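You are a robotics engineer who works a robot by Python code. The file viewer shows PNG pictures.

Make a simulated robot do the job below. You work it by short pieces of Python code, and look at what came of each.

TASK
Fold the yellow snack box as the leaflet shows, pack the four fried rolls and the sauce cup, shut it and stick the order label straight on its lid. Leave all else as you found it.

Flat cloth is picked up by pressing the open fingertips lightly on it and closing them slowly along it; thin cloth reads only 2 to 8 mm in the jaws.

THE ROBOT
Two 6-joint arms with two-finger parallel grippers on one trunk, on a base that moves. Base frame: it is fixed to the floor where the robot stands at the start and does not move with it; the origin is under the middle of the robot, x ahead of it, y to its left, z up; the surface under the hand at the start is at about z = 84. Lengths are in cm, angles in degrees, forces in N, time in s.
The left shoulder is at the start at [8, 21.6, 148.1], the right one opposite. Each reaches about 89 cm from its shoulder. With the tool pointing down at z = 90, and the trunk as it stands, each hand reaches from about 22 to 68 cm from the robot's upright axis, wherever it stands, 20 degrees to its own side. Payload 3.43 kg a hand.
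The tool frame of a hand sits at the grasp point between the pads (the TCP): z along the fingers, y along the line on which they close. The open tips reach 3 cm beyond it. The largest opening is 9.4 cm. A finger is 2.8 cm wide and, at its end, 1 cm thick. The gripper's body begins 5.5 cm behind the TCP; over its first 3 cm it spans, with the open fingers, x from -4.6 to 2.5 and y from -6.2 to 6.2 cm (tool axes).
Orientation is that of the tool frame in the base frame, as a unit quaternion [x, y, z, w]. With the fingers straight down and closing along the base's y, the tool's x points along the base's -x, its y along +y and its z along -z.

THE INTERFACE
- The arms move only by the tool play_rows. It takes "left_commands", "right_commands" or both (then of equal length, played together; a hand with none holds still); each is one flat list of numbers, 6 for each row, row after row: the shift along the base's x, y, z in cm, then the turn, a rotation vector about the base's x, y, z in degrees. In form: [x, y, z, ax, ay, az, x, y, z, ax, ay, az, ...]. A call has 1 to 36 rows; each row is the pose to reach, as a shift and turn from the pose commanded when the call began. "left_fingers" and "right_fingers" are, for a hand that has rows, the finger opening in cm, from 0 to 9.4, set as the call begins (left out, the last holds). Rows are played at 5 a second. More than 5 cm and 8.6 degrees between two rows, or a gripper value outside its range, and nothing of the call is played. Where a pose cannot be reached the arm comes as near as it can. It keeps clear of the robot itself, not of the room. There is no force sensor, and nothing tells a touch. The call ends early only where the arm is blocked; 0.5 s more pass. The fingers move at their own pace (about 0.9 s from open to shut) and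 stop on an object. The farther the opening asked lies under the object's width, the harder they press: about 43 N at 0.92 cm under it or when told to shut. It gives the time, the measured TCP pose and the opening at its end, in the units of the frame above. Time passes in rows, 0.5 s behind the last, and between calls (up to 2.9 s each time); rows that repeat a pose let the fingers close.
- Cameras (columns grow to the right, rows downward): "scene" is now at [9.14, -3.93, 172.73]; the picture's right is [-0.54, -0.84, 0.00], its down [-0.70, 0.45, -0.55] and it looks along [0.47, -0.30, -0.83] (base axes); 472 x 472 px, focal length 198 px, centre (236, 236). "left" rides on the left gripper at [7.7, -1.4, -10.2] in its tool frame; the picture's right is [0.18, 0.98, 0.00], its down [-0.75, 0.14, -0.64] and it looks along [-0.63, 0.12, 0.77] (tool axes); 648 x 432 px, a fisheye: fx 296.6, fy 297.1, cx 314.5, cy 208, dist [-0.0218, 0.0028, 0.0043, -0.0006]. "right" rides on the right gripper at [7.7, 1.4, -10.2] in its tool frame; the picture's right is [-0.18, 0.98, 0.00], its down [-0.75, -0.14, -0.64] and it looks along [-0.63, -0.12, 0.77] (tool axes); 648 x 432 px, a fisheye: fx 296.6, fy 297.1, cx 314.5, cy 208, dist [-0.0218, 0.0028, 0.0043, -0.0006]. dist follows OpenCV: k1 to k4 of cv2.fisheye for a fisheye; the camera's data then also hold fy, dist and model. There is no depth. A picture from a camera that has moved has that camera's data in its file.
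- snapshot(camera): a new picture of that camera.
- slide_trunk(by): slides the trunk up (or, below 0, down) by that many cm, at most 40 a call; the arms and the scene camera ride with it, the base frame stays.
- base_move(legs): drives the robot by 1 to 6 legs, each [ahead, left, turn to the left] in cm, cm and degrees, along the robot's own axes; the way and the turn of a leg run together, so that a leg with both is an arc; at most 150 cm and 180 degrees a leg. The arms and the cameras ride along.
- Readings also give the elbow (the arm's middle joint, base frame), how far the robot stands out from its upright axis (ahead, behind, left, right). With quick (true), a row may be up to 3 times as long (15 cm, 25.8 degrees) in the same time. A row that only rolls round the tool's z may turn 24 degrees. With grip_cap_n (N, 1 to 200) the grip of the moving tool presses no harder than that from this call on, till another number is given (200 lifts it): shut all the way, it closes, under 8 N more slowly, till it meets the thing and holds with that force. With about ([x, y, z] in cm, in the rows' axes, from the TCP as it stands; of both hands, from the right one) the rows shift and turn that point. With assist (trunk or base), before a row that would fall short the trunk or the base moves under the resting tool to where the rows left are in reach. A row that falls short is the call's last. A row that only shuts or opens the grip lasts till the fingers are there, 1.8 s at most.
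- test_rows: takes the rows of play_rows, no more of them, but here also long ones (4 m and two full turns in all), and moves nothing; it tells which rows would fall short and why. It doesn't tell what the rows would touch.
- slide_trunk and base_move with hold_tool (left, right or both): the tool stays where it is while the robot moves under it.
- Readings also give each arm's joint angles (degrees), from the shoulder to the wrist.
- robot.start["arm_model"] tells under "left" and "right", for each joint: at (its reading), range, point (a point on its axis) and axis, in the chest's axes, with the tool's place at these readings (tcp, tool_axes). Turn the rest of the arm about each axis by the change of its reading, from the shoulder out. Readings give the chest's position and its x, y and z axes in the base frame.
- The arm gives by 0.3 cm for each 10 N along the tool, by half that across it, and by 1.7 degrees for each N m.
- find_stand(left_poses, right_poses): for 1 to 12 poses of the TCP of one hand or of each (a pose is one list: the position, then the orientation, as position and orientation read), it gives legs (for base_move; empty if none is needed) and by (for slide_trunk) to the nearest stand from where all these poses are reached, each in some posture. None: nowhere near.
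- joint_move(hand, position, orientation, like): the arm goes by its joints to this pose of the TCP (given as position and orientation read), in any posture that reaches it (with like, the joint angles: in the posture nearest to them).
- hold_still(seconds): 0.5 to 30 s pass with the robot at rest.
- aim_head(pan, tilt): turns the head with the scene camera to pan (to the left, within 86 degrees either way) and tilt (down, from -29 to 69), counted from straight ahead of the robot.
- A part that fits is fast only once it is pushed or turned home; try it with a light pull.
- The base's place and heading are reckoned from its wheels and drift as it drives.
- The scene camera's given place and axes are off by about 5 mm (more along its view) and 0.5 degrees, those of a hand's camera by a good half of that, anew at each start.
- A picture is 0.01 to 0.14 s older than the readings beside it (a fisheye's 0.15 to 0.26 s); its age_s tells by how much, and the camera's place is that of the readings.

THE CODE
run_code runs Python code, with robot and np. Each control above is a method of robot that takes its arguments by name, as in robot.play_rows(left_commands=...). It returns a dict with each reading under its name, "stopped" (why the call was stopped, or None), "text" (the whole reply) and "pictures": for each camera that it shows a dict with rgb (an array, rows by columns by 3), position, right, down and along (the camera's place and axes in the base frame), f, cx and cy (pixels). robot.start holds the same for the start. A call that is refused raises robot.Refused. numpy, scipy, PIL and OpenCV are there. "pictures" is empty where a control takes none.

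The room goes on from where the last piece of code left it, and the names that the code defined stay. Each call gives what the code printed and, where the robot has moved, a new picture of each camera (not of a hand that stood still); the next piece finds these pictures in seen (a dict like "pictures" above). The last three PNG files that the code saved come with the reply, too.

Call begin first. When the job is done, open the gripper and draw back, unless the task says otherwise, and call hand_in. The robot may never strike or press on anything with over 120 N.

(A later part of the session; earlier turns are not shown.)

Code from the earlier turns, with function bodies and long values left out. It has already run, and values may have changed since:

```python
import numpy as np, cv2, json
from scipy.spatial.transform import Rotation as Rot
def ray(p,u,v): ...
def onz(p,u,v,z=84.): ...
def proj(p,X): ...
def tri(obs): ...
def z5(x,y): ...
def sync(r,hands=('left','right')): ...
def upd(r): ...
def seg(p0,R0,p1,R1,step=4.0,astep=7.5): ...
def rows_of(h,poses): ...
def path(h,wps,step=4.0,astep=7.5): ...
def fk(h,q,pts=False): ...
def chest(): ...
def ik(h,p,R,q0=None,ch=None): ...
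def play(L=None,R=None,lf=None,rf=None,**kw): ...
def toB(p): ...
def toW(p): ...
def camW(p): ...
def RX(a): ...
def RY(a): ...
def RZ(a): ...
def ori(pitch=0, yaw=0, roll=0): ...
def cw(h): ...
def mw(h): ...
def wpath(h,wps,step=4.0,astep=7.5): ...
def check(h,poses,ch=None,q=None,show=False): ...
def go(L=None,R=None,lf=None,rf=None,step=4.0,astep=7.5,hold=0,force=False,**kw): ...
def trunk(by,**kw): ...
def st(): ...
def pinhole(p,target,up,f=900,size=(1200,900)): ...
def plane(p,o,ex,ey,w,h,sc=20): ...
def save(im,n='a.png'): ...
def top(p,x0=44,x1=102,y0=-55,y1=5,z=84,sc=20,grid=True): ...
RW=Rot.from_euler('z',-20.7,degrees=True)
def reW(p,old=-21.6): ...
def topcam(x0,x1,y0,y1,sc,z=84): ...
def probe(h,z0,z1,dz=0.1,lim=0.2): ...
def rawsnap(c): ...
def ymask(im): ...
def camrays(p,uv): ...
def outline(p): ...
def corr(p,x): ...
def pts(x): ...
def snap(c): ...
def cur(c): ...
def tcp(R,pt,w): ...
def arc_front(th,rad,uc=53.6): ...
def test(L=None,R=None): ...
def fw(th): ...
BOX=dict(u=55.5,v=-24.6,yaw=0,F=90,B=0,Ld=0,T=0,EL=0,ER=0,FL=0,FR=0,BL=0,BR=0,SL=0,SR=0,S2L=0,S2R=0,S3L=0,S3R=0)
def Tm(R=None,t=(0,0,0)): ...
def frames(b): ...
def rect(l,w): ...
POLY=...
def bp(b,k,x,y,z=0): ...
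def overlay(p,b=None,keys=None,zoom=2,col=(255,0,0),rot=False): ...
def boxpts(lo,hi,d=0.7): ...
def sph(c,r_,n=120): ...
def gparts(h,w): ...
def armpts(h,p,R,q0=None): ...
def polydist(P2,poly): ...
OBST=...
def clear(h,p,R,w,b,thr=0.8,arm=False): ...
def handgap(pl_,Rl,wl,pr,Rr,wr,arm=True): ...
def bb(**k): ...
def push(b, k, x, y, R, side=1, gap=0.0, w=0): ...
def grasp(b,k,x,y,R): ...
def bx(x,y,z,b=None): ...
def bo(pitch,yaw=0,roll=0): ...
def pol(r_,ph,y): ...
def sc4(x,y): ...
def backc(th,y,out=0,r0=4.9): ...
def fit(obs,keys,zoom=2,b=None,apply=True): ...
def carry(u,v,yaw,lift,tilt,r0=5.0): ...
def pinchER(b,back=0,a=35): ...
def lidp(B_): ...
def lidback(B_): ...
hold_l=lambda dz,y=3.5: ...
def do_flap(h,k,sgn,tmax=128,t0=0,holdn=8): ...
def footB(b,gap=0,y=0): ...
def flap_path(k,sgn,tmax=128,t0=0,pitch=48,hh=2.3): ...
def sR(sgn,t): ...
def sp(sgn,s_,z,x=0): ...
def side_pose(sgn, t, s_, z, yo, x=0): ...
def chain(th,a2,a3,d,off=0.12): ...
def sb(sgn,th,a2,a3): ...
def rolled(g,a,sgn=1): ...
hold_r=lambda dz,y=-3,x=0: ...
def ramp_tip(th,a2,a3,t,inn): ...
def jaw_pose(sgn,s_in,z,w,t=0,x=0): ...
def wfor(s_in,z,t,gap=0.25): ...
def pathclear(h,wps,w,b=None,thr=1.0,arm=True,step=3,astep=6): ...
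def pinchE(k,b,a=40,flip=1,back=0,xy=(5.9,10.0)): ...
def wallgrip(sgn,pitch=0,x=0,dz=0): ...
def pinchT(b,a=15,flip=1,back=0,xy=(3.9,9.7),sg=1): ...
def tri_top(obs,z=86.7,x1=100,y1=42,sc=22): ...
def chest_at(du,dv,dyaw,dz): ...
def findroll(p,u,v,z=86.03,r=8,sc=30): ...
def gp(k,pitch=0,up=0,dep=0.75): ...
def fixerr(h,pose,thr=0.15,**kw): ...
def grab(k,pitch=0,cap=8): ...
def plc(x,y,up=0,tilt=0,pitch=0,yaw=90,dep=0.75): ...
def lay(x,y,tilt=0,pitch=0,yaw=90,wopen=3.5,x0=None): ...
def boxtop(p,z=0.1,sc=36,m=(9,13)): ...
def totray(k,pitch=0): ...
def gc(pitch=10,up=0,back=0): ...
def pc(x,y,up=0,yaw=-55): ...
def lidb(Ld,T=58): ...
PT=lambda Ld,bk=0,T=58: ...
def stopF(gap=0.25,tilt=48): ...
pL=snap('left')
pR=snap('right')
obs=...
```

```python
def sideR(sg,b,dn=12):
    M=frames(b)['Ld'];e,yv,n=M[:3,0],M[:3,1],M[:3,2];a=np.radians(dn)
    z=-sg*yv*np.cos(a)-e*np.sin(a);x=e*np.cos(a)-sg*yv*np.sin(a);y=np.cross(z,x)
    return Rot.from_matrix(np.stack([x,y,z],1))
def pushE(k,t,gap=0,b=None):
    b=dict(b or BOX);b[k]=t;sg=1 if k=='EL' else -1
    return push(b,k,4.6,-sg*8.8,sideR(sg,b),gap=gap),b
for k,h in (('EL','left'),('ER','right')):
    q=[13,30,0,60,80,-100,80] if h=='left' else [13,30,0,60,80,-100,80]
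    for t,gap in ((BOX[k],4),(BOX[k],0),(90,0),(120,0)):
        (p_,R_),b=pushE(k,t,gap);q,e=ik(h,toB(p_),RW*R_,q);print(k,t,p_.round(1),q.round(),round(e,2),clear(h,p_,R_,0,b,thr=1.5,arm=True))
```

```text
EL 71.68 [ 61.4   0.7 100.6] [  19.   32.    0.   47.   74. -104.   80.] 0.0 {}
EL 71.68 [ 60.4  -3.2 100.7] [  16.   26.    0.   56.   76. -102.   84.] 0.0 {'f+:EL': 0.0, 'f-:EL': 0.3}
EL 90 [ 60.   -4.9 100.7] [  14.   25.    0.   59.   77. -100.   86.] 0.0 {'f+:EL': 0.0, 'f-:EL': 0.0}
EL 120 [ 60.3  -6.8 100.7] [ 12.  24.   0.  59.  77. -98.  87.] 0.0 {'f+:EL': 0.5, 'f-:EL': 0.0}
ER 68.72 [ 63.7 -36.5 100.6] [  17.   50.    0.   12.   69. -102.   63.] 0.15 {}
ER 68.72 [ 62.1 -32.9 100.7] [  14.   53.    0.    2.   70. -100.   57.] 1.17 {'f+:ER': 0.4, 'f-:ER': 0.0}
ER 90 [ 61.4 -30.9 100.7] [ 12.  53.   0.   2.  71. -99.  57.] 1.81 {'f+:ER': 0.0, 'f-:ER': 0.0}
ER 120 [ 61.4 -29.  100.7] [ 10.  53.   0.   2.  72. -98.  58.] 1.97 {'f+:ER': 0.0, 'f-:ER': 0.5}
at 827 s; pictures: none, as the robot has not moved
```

```python
g=cw('right')
go(R=[(g[0]+[-0.5,-3,2],g[1]),(g[0]+[2,-7,8],g[1])],step=2)
go(L=[(cw('left')[0]+[0,3,-1],cw('left')[1])],lf=0,step=2)
r=robot.hold_still(seconds=0.5);upd(r);sync(r)
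trunk(-5,hold_tool='both')
pl0=pushE('EL',BOX['EL'],3)[0];pr0=pushE('ER',BOX['ER'],3)[0]
Rw=[(np.array([53.,-39,99]),bo(35,45)),(np.array([55.,-39,100]),Rot.from_rotvec(0.4*(pr0[1]*bo(35,45).inv()).as_rotvec())*bo(35,45)),pr0]
print(pathclear('right',Rw,0,thr=2.5),pathclear('left',[pl0],0,thr=2.5));test(L=[pl0],R=Rw)
```

```text
None [-3.39, -18.15, 140.33]
{} {}
right hand would fall short: row 6, 7, 8, 9, 10, 11, 12 (row 6: joint 5 at its end (1 is at the shoulder); short by 0.4 cm and 8.0 degrees; another posture of the arm reaches the last pose; with assist the robot looks for a place from which the rows are in reach)
at 832 s; pictures: scene, right, left
```

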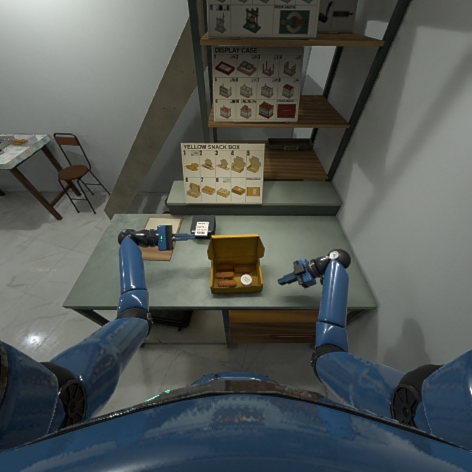

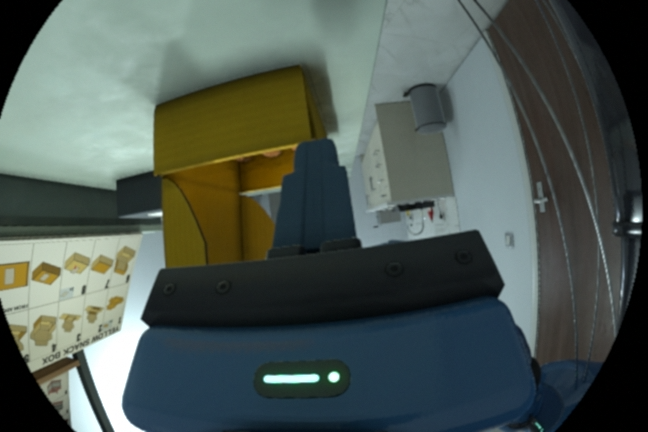

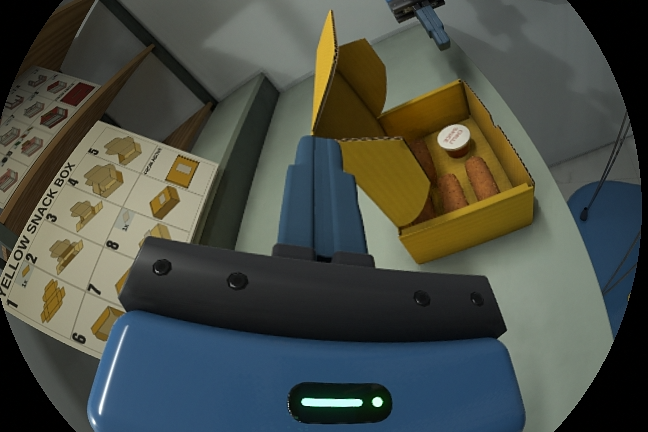

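```python
st()
for sgn in (1,-1):
    Rw=[(np.array([54.,-38,99]),pr0[1]*RZ(sgn*170))]+[(np.array([56.,-38,100]),pr0[1]*RZ(sgn*a)) for a in (120,60)]+[pr0]
    e,j,q=check('right',wpath('right',Rw,4,15));print(sgn,round(e,2),round(j),q.round())
    if e<0.2 and j<45: best=Rw
print(pathclear('right',best,0,thr=2.5))
go(L=[pl0],R=best,step=3,astep=8.4,hold=2);st()
for k,h in (('EL','left'),('ER','right')):
    print(check(h,[(toB(x[0][0]),RW*x[0][1]) for x in [pushE(k,t) for t in (70,90,120)]]))
pL=snap('left');pR=snap('right')
save(overlay(pL,zoom=2),'a.png');save(overlay(pR,zoom=2),'b.png')
```

```text
left [ 62.59   0.93 107.38] err [0. 0. 0.] [0. 0. 0.] z [ 0.17 -0.98 -0.13] y [-0.72 -0.03 -0.69] w 0.0 q [20.3, 26.0, 0.0, 71.9, 84.2, -101.4, 52.2]
right [ 50.39 -37.77  96.  ] err [0. 0. 0.] [0. 0. 0.] z [-0.03  0.74 -0.67] y [-1.   -0.05 -0.  ] w 0.01 q [18.1, 10.5, 0.0, 93.8, 50.0, -114.7, -93.0]
t 832.4 chest [  3.24 -18.18 140.33]
1 28.25 15 [  11.   19.    0.  106.   64. -102. -172.]
-1 0.38 15 [  16.   38.    0.   42.   74. -108.   80.]
Traceback (most recent call last):
  File "code168", line 6, in <module>
    print(pathclear('right',best,0,thr=2.5))
                            ^^^^
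NameError: name 'best' is not defined
at 832 s; pictures: none, as the robot has not moved
```

```python
sgn=-1
Rw=[(np.array([50.5,-37,96]),bo(62,90)),(np.array([53.,-36.5,98]),pr0[1]*RZ(sgn*170))]+[(np.array([56.,-36.5,100]),pr0[1]*RZ(sgn*a)) for a in (120,60)]+[pr0]
print(check('right',wpath('right',Rw,4,15)),pathclear('right',Rw,0,thr=2.5))
go(L=[pl0],R=Rw,step=3,astep=8.4,hold=2);st()
for k,h in (('EL','left'),('ER','right')):
    print(check(h,[(toB(x[0][0]),RW*x[0][1]) for x in [pushE(k,t) for t in (70,90,120)]]))
pL=snap('left');pR=snap('right')
save(overlay(pL,zoom=2),'a.png');save(overlay(pR,zoom=2),'b.png')
```

```text
(np.float64(1.246917680687981e-07), np.float64(15.000109701614159), array([  16.47,   37.94,    0.  ,   41.95,   73.9 , -107.61,   80.29])) {}
left [ 60.97  -0.3  100.77] err [-0.18 -0.03  0.16] [ 0.05 -0.17 -0.1 ] z [ 0.03 -0.98 -0.21] y [-1.   -0.05  0.08] w 0.0 q [18.5, 28.0, 0.0, 59.6, 76.9, -105.7, 88.9]
right [ 63.19 -35.54 100.6 ] err [-0.09  0.07  0.01] [ 0.21  0.12 -0.15] z [-0.07  0.98 -0.2 ] y [ 0.99  0.05 -0.09] w 0.01 q [16.3, 37.2, 0.0, 43.4, 74.4, -107.5, 81.2]
t 838.9 chest [  3.28 -18.18 140.33]
(np.float64(4.914318277706476e-07), np.float64(4.6814569993209645), array([ 11.54,  22.95,   0.  ,  67.53,  77.96, -99.42,  93.58]))
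(np.float64(1.3122715114988595e-07), np.float64(8.534399322085406), array([  10.1 ,   29.35,    0.  ,   57.2 ,   76.87, -103.15,   88.61]))
at 839 s; pictures: scene, right, left, a.png, b.png
```

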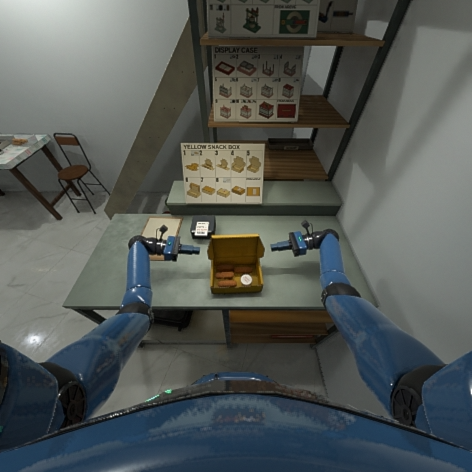

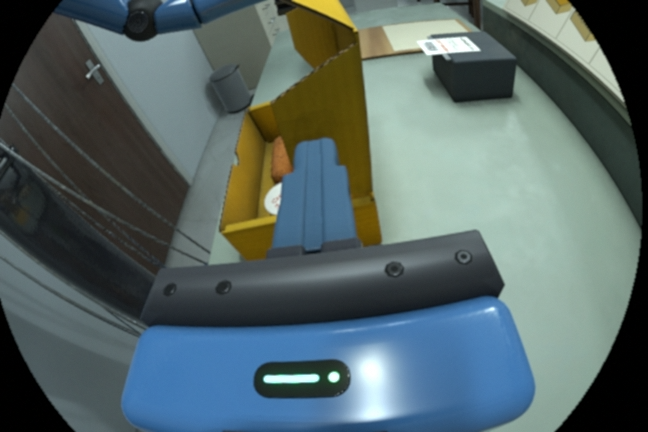

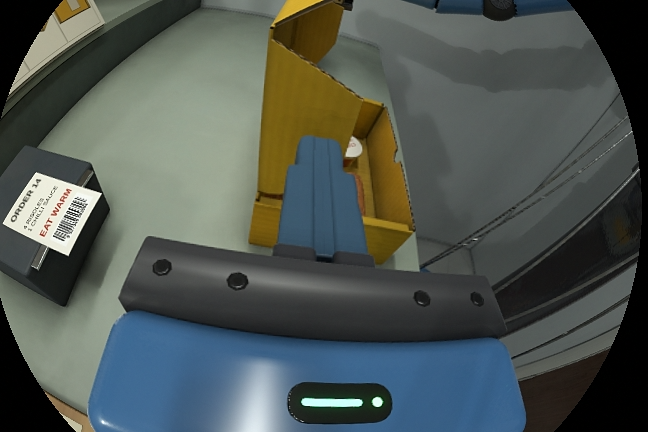

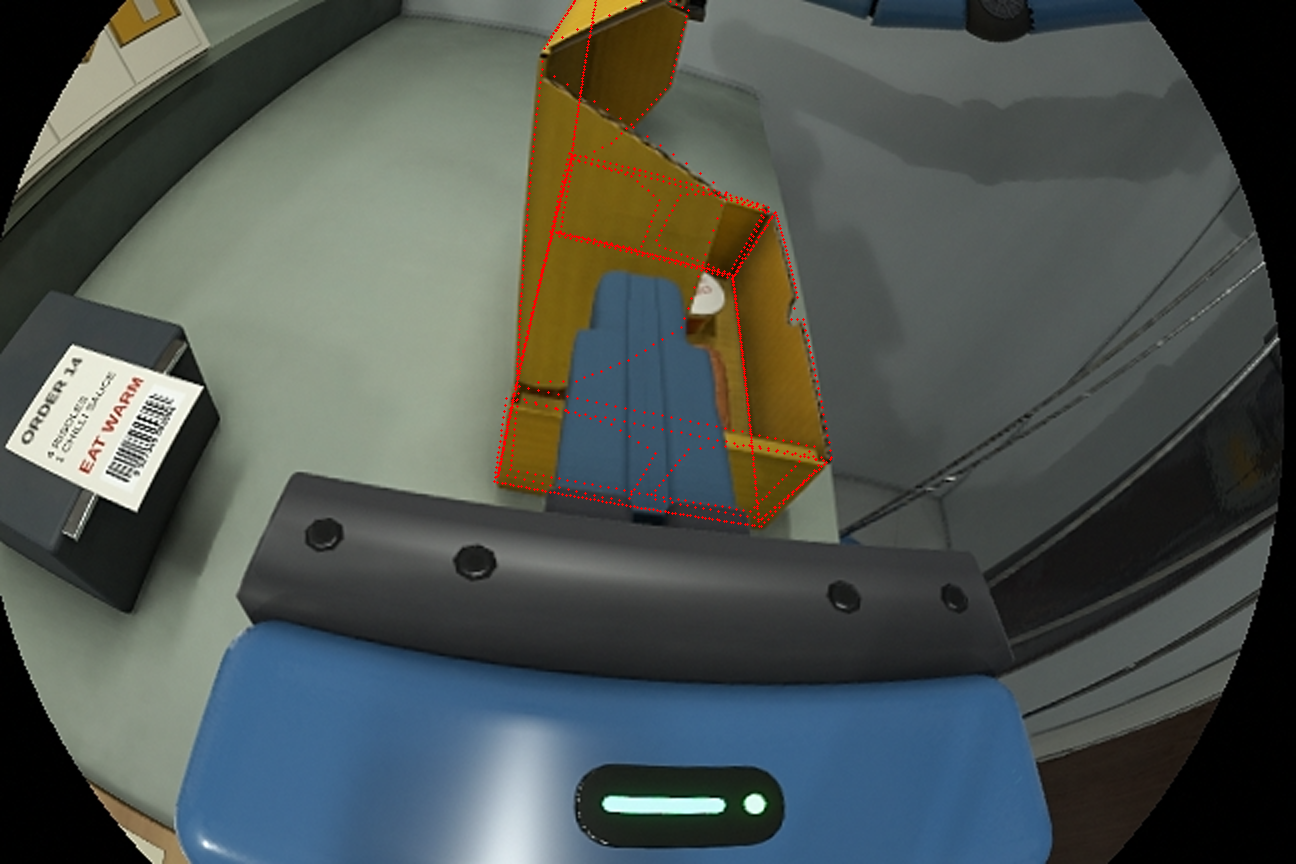

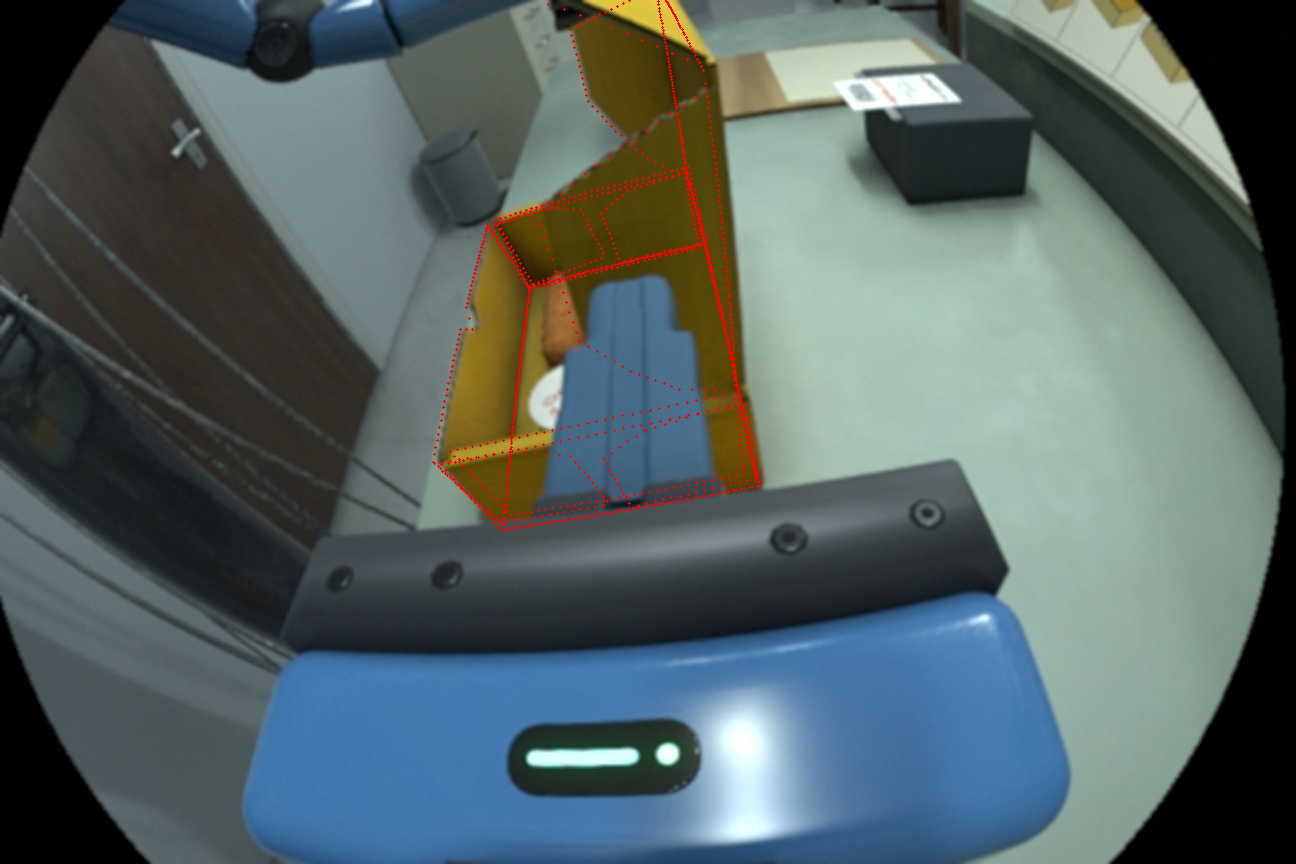

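```python
import inspect
print(BOX)
st()
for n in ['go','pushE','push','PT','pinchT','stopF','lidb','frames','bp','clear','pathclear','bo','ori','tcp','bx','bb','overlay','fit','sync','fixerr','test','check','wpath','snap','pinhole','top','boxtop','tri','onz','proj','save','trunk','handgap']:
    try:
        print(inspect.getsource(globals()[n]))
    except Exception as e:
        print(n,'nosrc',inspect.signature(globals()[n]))
```

```text
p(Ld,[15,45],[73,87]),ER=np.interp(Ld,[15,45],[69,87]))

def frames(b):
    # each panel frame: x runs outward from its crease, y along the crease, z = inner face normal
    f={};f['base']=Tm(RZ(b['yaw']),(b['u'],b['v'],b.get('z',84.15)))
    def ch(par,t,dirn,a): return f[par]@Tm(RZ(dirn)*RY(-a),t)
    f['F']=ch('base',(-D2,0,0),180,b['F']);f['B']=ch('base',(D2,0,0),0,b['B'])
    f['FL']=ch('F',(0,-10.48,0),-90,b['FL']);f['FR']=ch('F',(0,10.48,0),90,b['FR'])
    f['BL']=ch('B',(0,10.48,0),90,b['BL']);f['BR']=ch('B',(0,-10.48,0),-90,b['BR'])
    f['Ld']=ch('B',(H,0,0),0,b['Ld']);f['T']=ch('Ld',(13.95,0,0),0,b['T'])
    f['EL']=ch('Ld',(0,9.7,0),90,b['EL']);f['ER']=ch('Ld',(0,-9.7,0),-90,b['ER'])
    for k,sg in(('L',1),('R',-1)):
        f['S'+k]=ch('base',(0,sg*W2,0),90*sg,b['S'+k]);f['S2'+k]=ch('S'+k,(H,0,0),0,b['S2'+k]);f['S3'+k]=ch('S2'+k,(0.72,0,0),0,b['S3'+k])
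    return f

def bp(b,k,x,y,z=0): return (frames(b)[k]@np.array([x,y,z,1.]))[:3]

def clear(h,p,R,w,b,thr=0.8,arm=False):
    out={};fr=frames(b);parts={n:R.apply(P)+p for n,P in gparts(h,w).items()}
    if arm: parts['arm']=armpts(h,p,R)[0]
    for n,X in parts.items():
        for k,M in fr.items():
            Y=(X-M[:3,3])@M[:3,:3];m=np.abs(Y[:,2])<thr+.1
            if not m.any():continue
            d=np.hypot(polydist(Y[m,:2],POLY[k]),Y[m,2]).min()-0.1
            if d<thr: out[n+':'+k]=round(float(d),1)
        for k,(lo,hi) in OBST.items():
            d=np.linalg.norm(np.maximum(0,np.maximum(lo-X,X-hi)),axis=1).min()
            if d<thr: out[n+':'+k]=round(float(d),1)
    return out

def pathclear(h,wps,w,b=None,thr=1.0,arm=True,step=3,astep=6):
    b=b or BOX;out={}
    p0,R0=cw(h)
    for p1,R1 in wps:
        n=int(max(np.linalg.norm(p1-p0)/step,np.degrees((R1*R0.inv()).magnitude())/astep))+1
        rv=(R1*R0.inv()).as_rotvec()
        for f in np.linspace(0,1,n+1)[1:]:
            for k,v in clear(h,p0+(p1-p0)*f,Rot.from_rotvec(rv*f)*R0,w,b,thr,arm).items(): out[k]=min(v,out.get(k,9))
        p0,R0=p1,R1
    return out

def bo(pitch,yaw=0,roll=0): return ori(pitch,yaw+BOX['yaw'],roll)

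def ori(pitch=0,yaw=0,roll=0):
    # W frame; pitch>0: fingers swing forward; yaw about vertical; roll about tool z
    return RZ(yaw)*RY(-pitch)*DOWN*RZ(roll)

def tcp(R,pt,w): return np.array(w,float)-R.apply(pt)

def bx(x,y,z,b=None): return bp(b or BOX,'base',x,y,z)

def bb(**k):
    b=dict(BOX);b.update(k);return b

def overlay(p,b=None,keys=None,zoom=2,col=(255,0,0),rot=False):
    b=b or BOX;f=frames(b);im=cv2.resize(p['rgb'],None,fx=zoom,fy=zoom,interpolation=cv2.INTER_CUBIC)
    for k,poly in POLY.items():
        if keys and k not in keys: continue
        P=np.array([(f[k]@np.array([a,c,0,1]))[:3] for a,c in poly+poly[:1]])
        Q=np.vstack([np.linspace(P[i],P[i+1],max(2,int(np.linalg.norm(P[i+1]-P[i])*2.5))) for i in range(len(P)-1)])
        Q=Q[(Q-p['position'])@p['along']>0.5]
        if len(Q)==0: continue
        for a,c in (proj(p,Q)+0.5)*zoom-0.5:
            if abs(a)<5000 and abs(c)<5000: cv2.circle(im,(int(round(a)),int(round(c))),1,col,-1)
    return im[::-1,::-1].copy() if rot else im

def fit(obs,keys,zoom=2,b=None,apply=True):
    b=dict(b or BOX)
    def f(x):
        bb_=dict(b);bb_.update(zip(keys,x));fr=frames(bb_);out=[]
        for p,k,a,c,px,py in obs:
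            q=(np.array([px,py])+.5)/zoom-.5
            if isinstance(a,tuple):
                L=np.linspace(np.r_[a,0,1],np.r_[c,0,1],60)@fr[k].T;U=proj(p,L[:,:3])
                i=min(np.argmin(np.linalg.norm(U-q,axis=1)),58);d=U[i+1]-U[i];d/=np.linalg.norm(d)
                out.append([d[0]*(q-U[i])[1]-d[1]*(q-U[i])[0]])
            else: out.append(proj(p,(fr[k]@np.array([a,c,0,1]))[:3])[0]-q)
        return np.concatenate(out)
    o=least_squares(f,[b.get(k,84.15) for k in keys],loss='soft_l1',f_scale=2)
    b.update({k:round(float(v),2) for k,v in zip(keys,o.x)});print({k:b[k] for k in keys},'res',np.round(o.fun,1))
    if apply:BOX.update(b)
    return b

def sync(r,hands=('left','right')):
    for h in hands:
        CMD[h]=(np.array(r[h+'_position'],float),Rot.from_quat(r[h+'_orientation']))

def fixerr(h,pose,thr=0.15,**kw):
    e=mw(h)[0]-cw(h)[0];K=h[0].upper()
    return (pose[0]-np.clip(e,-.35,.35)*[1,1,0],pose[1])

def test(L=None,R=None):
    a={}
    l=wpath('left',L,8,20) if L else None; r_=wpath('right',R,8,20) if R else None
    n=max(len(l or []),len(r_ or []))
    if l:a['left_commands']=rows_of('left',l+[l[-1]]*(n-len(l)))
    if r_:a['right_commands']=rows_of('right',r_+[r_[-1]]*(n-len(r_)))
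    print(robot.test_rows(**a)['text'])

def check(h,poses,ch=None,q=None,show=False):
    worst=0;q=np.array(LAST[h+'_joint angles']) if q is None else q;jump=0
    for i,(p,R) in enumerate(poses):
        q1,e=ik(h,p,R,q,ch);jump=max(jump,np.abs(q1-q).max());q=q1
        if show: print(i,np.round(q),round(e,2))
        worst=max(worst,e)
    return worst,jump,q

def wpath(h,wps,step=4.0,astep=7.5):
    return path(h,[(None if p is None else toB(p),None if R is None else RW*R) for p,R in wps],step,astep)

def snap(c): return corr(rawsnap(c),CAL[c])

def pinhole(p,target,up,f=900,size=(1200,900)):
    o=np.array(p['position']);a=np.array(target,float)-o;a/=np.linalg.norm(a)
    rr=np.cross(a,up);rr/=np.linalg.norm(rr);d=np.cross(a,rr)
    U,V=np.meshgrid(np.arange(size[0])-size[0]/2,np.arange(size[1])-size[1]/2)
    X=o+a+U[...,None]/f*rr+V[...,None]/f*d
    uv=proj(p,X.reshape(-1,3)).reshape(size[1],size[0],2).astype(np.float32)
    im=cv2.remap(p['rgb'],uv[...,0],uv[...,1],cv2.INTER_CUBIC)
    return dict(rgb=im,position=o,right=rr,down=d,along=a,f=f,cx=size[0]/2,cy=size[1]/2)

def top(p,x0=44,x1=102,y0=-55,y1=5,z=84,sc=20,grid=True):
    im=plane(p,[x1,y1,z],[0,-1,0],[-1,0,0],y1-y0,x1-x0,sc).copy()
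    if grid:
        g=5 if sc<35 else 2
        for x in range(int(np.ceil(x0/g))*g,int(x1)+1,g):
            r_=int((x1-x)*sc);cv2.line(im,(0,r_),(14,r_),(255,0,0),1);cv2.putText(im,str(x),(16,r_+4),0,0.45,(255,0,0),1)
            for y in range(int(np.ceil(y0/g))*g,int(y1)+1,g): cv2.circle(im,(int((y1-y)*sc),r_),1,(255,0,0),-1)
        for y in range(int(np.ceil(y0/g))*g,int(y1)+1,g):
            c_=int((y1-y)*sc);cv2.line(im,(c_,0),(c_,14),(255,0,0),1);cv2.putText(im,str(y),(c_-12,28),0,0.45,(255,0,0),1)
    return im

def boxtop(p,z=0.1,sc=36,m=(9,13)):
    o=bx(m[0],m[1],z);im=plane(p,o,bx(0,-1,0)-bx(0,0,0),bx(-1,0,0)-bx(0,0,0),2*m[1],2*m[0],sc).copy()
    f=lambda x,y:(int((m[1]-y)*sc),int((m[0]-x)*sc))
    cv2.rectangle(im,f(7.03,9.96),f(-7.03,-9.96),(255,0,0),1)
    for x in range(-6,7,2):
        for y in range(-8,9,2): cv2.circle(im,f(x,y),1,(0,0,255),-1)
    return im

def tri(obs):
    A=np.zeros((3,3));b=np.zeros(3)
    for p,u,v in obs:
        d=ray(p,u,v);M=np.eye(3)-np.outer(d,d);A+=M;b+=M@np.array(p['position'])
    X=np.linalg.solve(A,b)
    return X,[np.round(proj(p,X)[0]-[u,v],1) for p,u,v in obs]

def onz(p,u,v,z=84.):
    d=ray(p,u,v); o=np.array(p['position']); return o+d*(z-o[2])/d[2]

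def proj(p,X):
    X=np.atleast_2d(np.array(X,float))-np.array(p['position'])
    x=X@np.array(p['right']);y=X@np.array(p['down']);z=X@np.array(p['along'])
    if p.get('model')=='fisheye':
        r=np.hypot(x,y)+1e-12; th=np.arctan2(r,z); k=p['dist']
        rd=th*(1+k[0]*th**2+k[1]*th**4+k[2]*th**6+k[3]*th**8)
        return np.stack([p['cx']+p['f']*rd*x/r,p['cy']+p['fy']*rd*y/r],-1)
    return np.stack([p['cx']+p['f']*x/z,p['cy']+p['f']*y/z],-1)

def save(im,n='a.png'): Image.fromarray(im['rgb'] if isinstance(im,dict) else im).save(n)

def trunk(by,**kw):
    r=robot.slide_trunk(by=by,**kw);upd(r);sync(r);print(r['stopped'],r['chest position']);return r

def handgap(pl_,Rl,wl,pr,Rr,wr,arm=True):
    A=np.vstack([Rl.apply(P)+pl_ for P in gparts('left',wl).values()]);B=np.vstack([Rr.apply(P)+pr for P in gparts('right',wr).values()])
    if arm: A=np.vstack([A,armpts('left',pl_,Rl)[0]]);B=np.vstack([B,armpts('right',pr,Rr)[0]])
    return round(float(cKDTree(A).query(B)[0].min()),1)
at 839 s; pictures: none, as the robot has not moved
```

```python
print(BOX)
st()
print(POLY['T'],POLY['EL'],POLY['ER'],POLY['Ld'],POLY['F'],OBST)
```

```text
{'u': 57.45, 'v': -18.09, 'yaw': 3.0, 'F': 84.22, 'B': 90.99, 'Ld': -5.97, 'T': 54.41, 'EL': 71.68, 'ER': 68.72, 'FL': 88, 'FR': 86.71, 'BL': 88.19, 'BR': 87.85, 'SL': 90, 'SR': 90, 'S2L': 90, 'S2R': 90, 'S3L': 90, 'S3R': 90}
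left [ 60.97  -0.3  100.77] err [-0.18 -0.03  0.16] [ 0.05 -0.17 -0.1 ] z [ 0.03 -0.98 -0.21] y [-1.   -0.05  0.08] w 0.0 q [18.5, 28.0, 0.0, 59.6, 76.9, -105.7, 88.9]
right [ 63.19 -35.54 100.6 ] err [-0.09  0.07  0.01] [ 0.21  0.12 -0.15] z [-0.07  0.98 -0.2 ] y [ 0.99  0.05 -0.09] w 0.01 q [16.3, 37.2, 0.0, 43.4, 74.4, -107.5, 81.2]
t 838.9 chest [  3.28 -18.18 140.33]
[(0, -9.3), (4.8, -9.3), (6.25, -7.9), (6.25, 7.9), (4.8, 9.3), (0, 9.3)] [(0, -0.15), (1, -0.4), (2.6, -1.4), (4.4, -3.6), (5.85, -6.0), (5.85, -11.3), (0, -13.3)] [(0, 0.15), (1, 0.4), (2.6, 1.4), (4.4, 3.6), (5.85, 6.0), (5.85, 11.3), (0, 13.3)] [(0, -9.7), (13.95, -9.7), (13.95, 9.7), (0, 9.7)] [(0, -10.48), (6.8, -10.48), (6.8, -1), (5.8, 0), (6.8, 1), (6.8, 10.48), (0, 10.48)] {'printer': ([79.8, -7.2, 84], [92, 5.5, 94.5]), 'table': ([44, -77, 70], [99, 55, 84]), 'riser': ([98.5, -77, 84], [125, 20, 93]), 'wall': ([-50, -90, 0], [130, -76, 200])}
at 839 s; pictures: none, as the robot has not moved
```

```python
for t in (72,85,100,110,118):
    pl_,b1=pushE('EL',t);pr_,b2=pushE('ER',t);b=bb(EL=t,ER=t)
    print(t,pl_[0].round(1),pr_[0].round(1),clear('left',*pl_,0,b,0.8),clear('right',*pr_,0,b,0.8),handgap(*pl_,0,*pr_,0))
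tl=np.linspace(71.7,100,7);tr=np.linspace(68.7,100,7)
r=go([pushE('EL',71.7,0.7)[0]]+[pushE('EL',t)[0] for t in tl],[pushE('ER',68.7,0.7)[0]]+[pushE('ER',t)[0] for t in tr],step=1.0,hold=2)
st()
save(overlay(snap('scene'),bb(EL=100,ER=100),zoom=4)[700:1600,500:1500],'a.png')
```

```text
72 [ 60.4  -3.2 100.7] [ 61.9 -32.6 100.7] {'f+:EL': 0.0, 'f-:EL': 0.3} {'f+:ER': 0.3, 'f-:ER': 0.0} 23.0
85 [ 60.   -4.4 100.7] [ 61.5 -31.4 100.7] {'f+:EL': 0.0, 'f-:EL': 0.1} {'f+:ER': 0.1, 'f-:ER': 0.0} 20.6
100 [ 60.   -5.5 100.7] [ 61.3 -30.3 100.7] {'f+:EL': 0.2, 'f-:EL': 0.0} {'f+:ER': 0.0, 'f-:ER': 0.2} 18.4
110 [ 60.1  -6.2 100.7] [ 61.3 -29.7 100.7] {'f+:EL': 0.4, 'f-:EL': 0.0} {'f+:ER': 0.0, 'f-:ER': 0.4} 17.1
118 [ 60.2  -6.7 100.7] [ 61.4 -29.1 100.7] {'f+:EL': 0.5, 'f-:EL': 0.0} {'f+:ER': 0.0, 'f-:ER': 0.5} 16.0
left [ 59.85  -5.49 100.65] err [-0.15  0.04 -0.09] [-0.07 -0.18 -0.2 ] z [ 0.03 -0.98 -0.21] y [-1.   -0.05  0.08] w 0.0 q [13.2, 23.1, 0.0, 67.4, 78.0, -101.2, 93.0]
right [ 61.22 -30.12 100.86] err [-0.08  0.19  0.12] [ 0.23 -0.01 -0.25] z [-0.06  0.98 -0.2 ] y [ 1.    0.05 -0.09] w 0.01 q [11.3, 29.6, 0.0, 56.7, 76.9, -104.1, 88.2]
t 841.4 chest [  3.24 -18.19 140.33]
at 841 s; pictures: scene, right, left, a.png
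```

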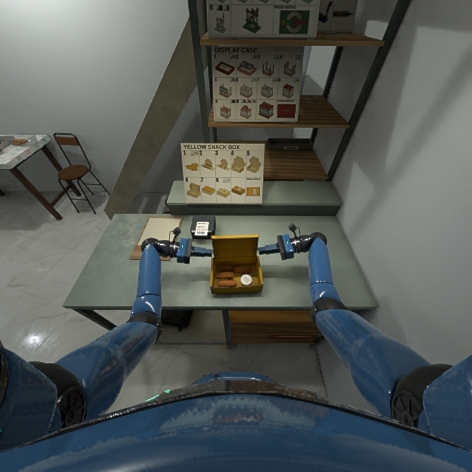

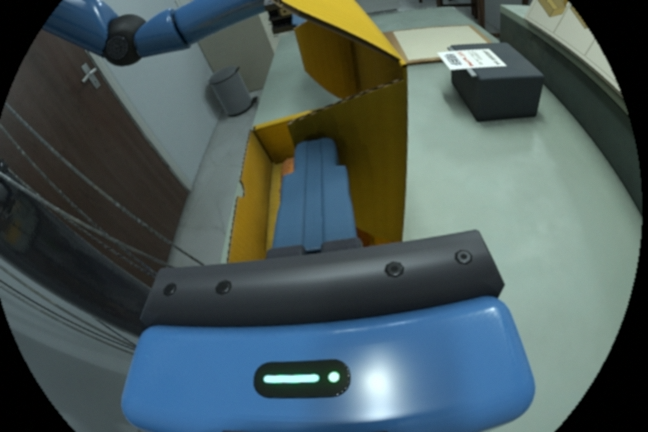

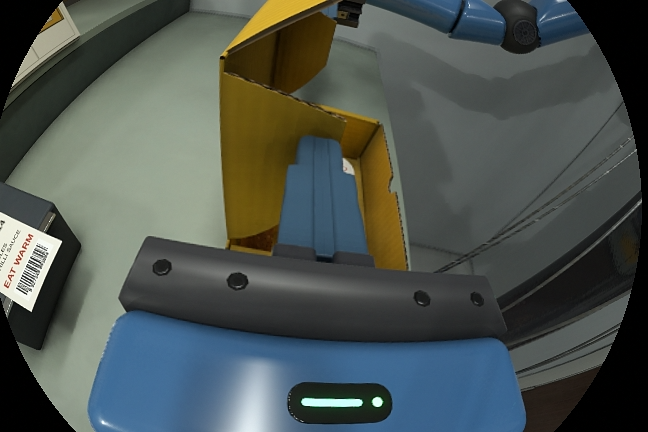

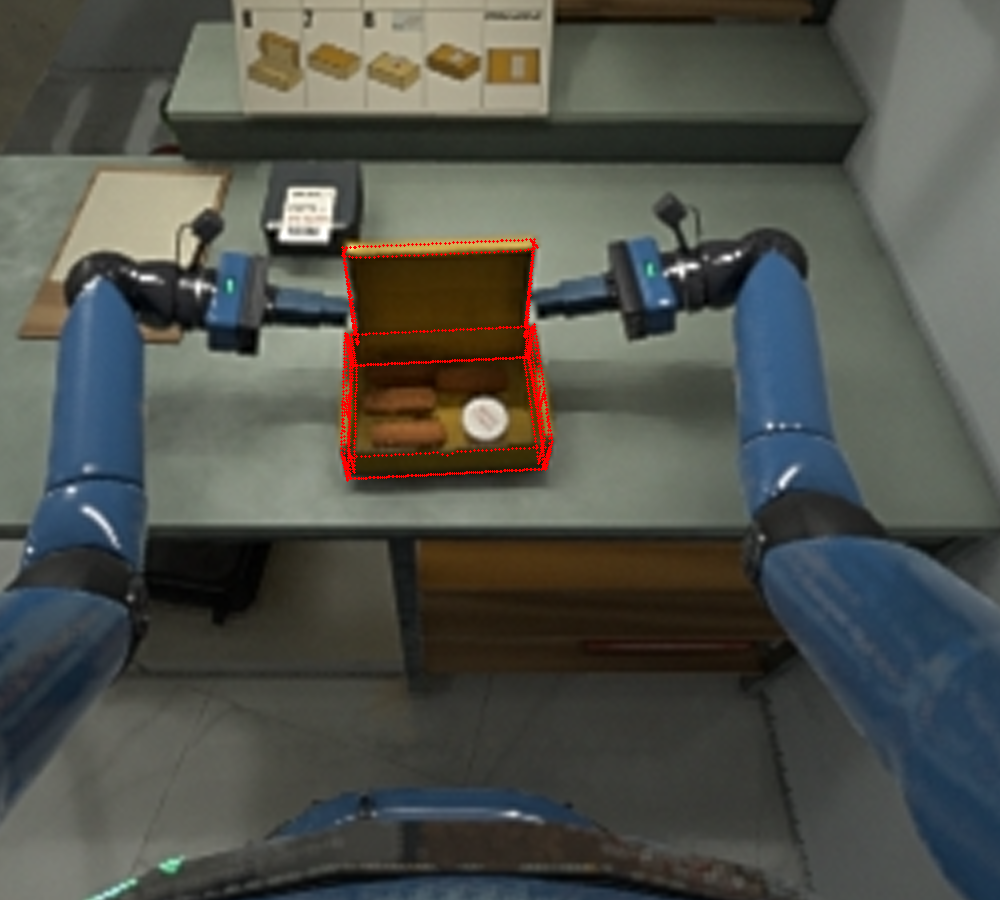

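```python
ts=np.linspace(103,118,5)
r=go([pushE('EL',t)[0] for t in ts],[pushE('ER',t)[0] for t in ts],step=1.0,hold=5)
st()
a=overlay(snap('left'),bb(EL=118,ER=118),keys=['EL','ER','Ld','T']);b_=overlay(snap('right'),bb(EL=118,ER=118),keys=['EL','ER','Ld','T'])
save(np.hstack([a[:600,300:900],b_[:600,400:1000]]),'a.png')
ts=np.linspace(112,72,7)
r=go([pushE('EL',t)[0] for t in ts]+[pushE('EL',72,2)[0]],[pushE('ER',t)[0] for t in ts]+[pushE('ER',70,2)[0]],step=1.0,hold=3)
pL=snap('left');pR=snap('right')
save(overlay(pL,bb(EL=84,ER=84),keys=['EL','ER','Ld','T']),'b.png');save(overlay(pR,bb(EL=84,ER=84),keys=['EL','ER','Ld','T']),'c.png')
```

```text
left [ 60.12  -6.57 100.71] err [-0.11  0.13 -0.01] [ 0.04 -0.07  0.03] z [ 0.03 -0.98 -0.21] y [-0.99 -0.05  0.09] w 0.0 q [11.9, 22.9, 0.0, 67.6, 77.9, -99.7, 93.3]
right [ 61.34 -28.99 100.6 ] err [-0.07  0.13 -0.12] [ 0.21  0.12 -0.15] z [-0.07  0.98 -0.2 ] y [ 0.99  0.05 -0.09] w 0.01 q [10.0, 29.4, 0.0, 57.0, 77.1, -102.9, 88.5]
t 843.5 chest [  3.27 -18.18 140.33]
at 846 s; pictures: scene, right, left, a.png, b.png, c.png
```

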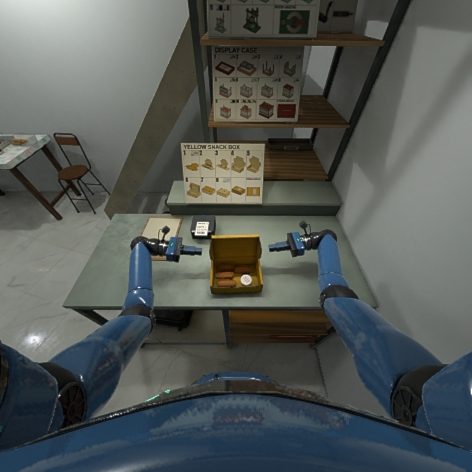

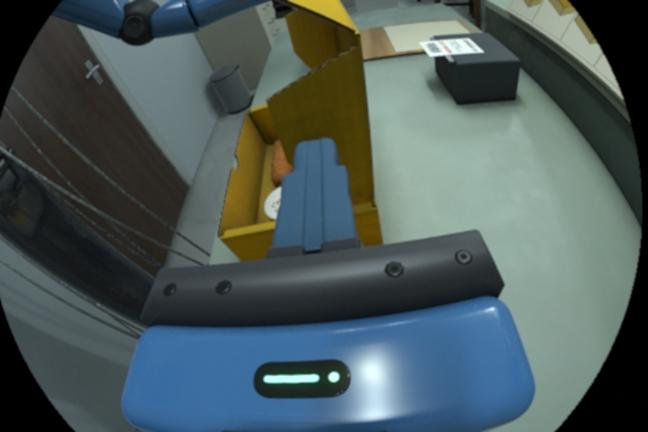

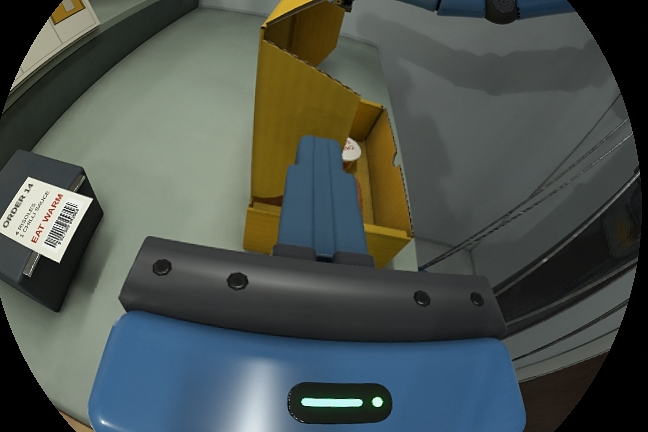

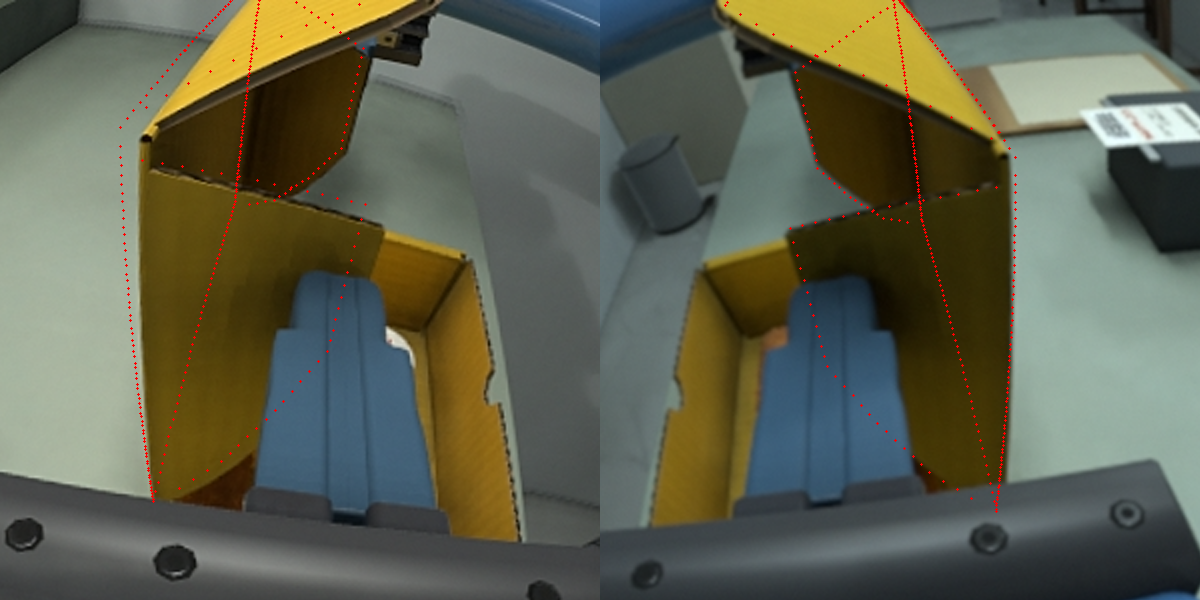

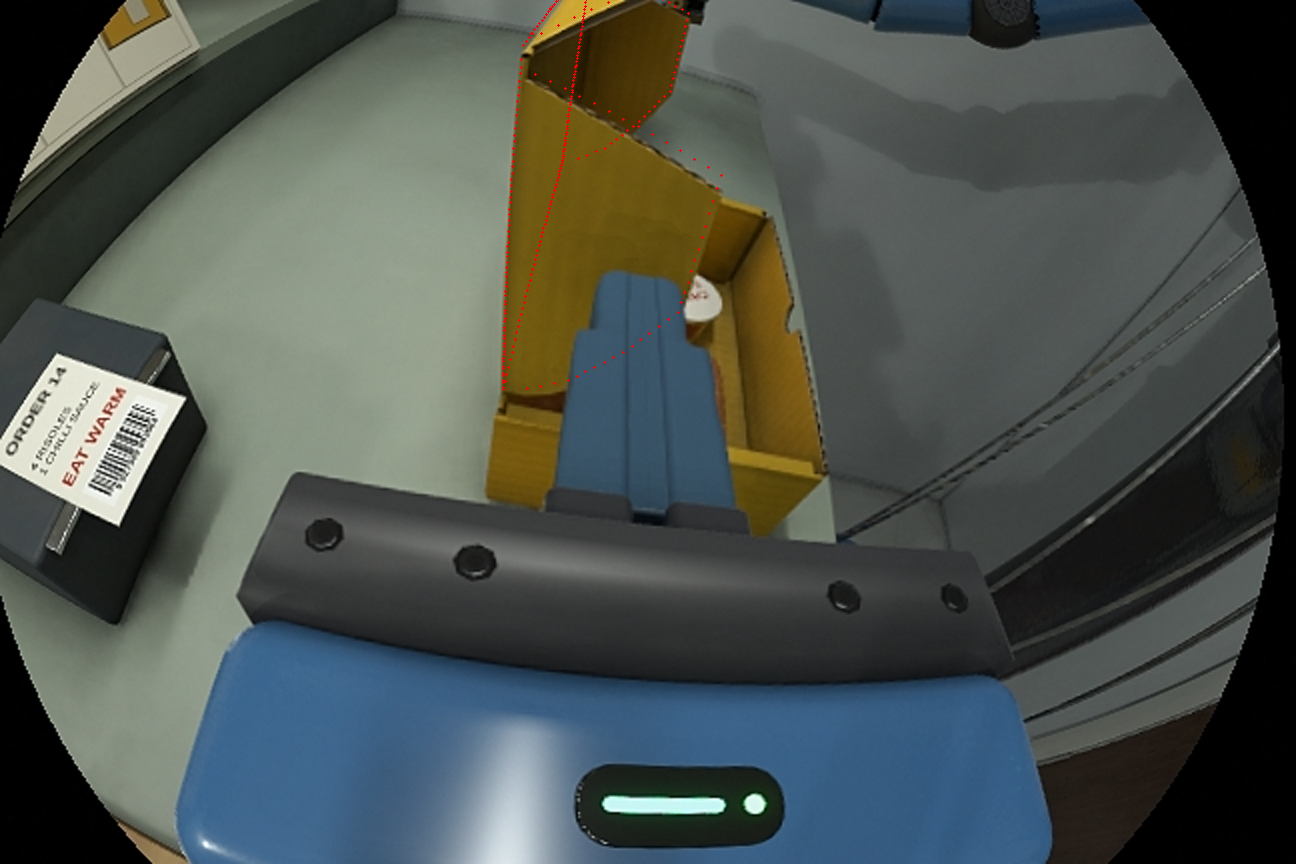

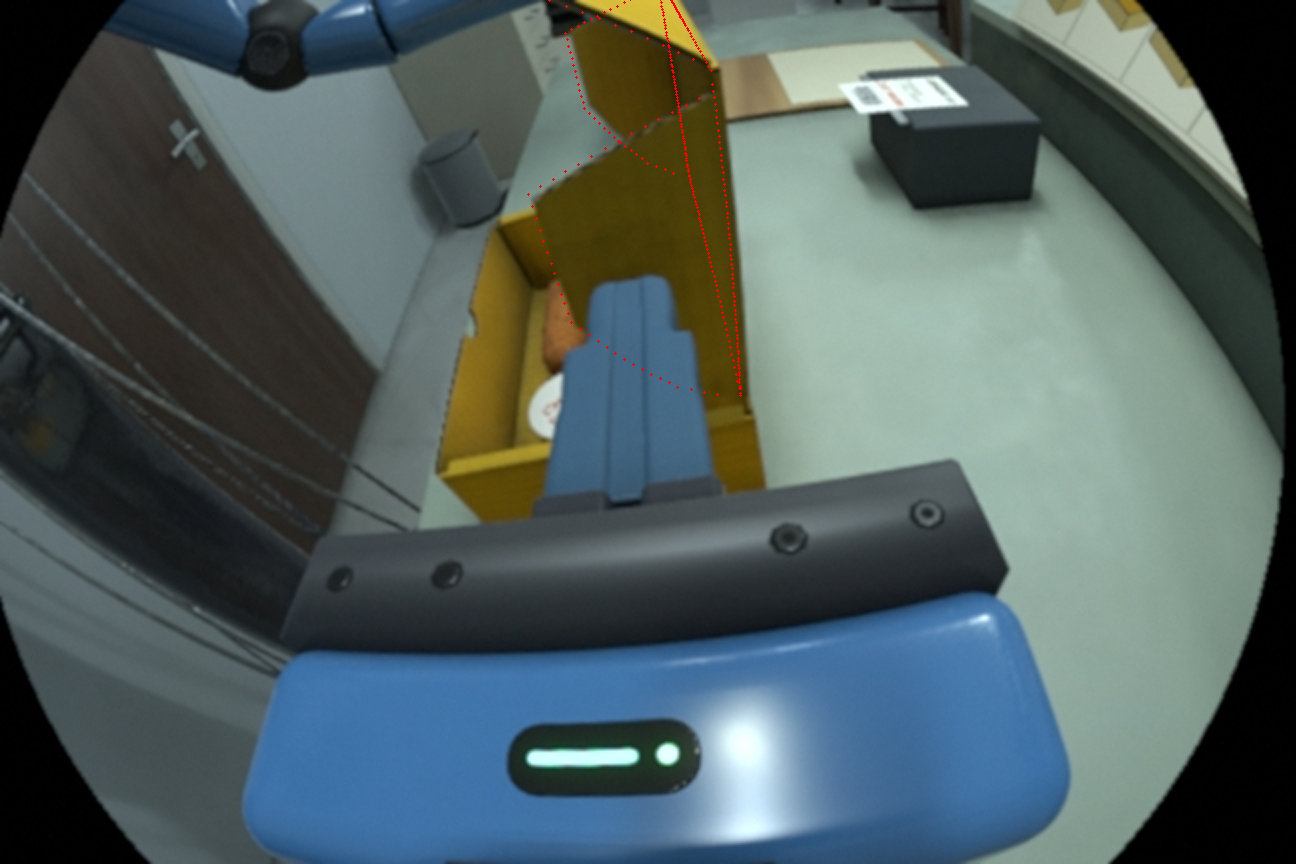

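```python
obs=[(pL,'EL',5.85,-11.3,722,193),(pL,'EL',0,-13.3,527,81),(pR,'ER',5.85,11.3,534,202),(pR,'ER',0,13.3,713,94),
(pL,'ER',5.85,6.0,671,95),(pR,'EL',5.85,-6.0,590,103),(pL,'Ld',13.95,9.7,522,57),(pR,'Ld',13.95,-9.7,720,68),
(pL,'Ld',0,9.7,502,396),(pR,'Ld',0,-9.7,748,400)]
b=fit(obs,['EL','ER','Ld','u','v','yaw'],b=bb(EL=84,ER=84),apply=False)
b=fit(obs,['EL','ER'],b=bb(EL=84,ER=84),apply=False)
ps=snap('scene')
im=cv2.resize(ps['rgb'],None,fx=8,fy=8,interpolation=cv2.INTER_CUBIC)[1800:2450,1550:2250]
im2=overlay(ps,b,zoom=8)[1800:2450,1550:2250]
save(np.hstack([im,im2]),'a.png')
```

```text
{'EL': 75.11, 'ER': 79.49, 'Ld': -5.39, 'u': 57.57, 'v': -18.02, 'yaw': 3.62} res [-0.1  0.4 -1.6 -6.  -0.3 -1.1  1.3 -2.9 -2.8 -3.1 -1.9  0.3  2.2 -5.1 -3.6 -0.2 -0.  -2.2 -1.6 -4.3]
{'EL': 73.72, 'ER': 79.76} res [-2.5 -0.6 -3.2 -7.  -2.8 -0.6  0.1 -1.6 -1.2 -3.2 -1.2 -0.4  0.4 -6.1 -4.7  1.1  0.5 -3.5 -3.9 -2.6]
at 846 s; pictures: a.png
```

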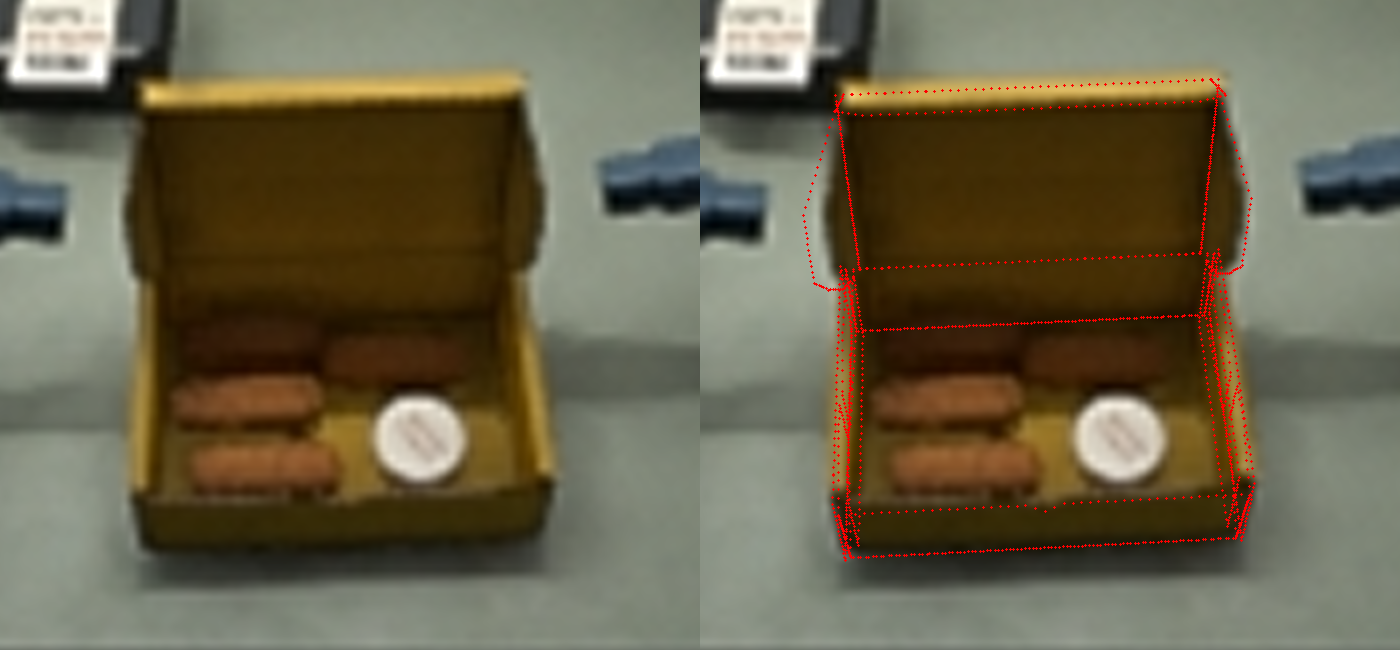

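```python
tl=np.linspace(80,124,9);tr=np.linspace(82,120.5,9)
r=go([pushE('EL',80,0.5)[0]]+[pushE('EL',t)[0] for t in tl],[pushE('ER',82,0.5)[0]]+[pushE('ER',t)[0] for t in tr],step=1.0,hold=5)
st()
ps1=snap('scene')
r=go([pushE('EL',t)[0] for t in tl[::-1]]+[pushE('EL',72,2)[0]],[pushE('ER',t)[0] for t in tr[::-1]]+[pushE('ER',70,2)[0]],step=1.0,hold=3)
pL=snap('left');pR=snap('right');ps=snap('scene')
b=bb(EL=85,ER=85)
a=overlay(pL,b,keys=['EL','ER','Ld','T']);b_=overlay(pR,b,keys=['EL','ER','Ld','T'])
save(np.hstack([a[:600,300:900],b_[:600,400:1000]]),'b.png')
im=cv2.resize(ps['rgb'],None,fx=8,fy=8,interpolation=cv2.INTER_CUBIC)[1800:2450,1550:2250]
im2=overlay(ps,b,zoom=8)[1800:2450,1550:2250]
save(np.hstack([im,im2]),'a.png')
```

```text
left [ 60.38  -7.11 100.71] err [-0.01 -0.01 -0.  ] [ 0.09 -0.11 -0.03] z [ 0.03 -0.98 -0.21] y [-1.   -0.05  0.08] w 0.0 q [11.4, 23.2, 0.0, 67.1, 78.0, -99.2, 93.2]
right [ 61.35 -28.87 100.67] err [-0.1   0.09 -0.05] [ 0.21  0.12 -0.15] z [-0.07  0.98 -0.2 ] y [ 0.99  0.05 -0.09] w 0.01 q [9.9, 29.2, 0.0, 57.3, 77.1, -102.8, 88.7]
t 849.7 chest [  3.26 -18.17 140.33]
at 853 s; pictures: scene, b.png, a.png
```

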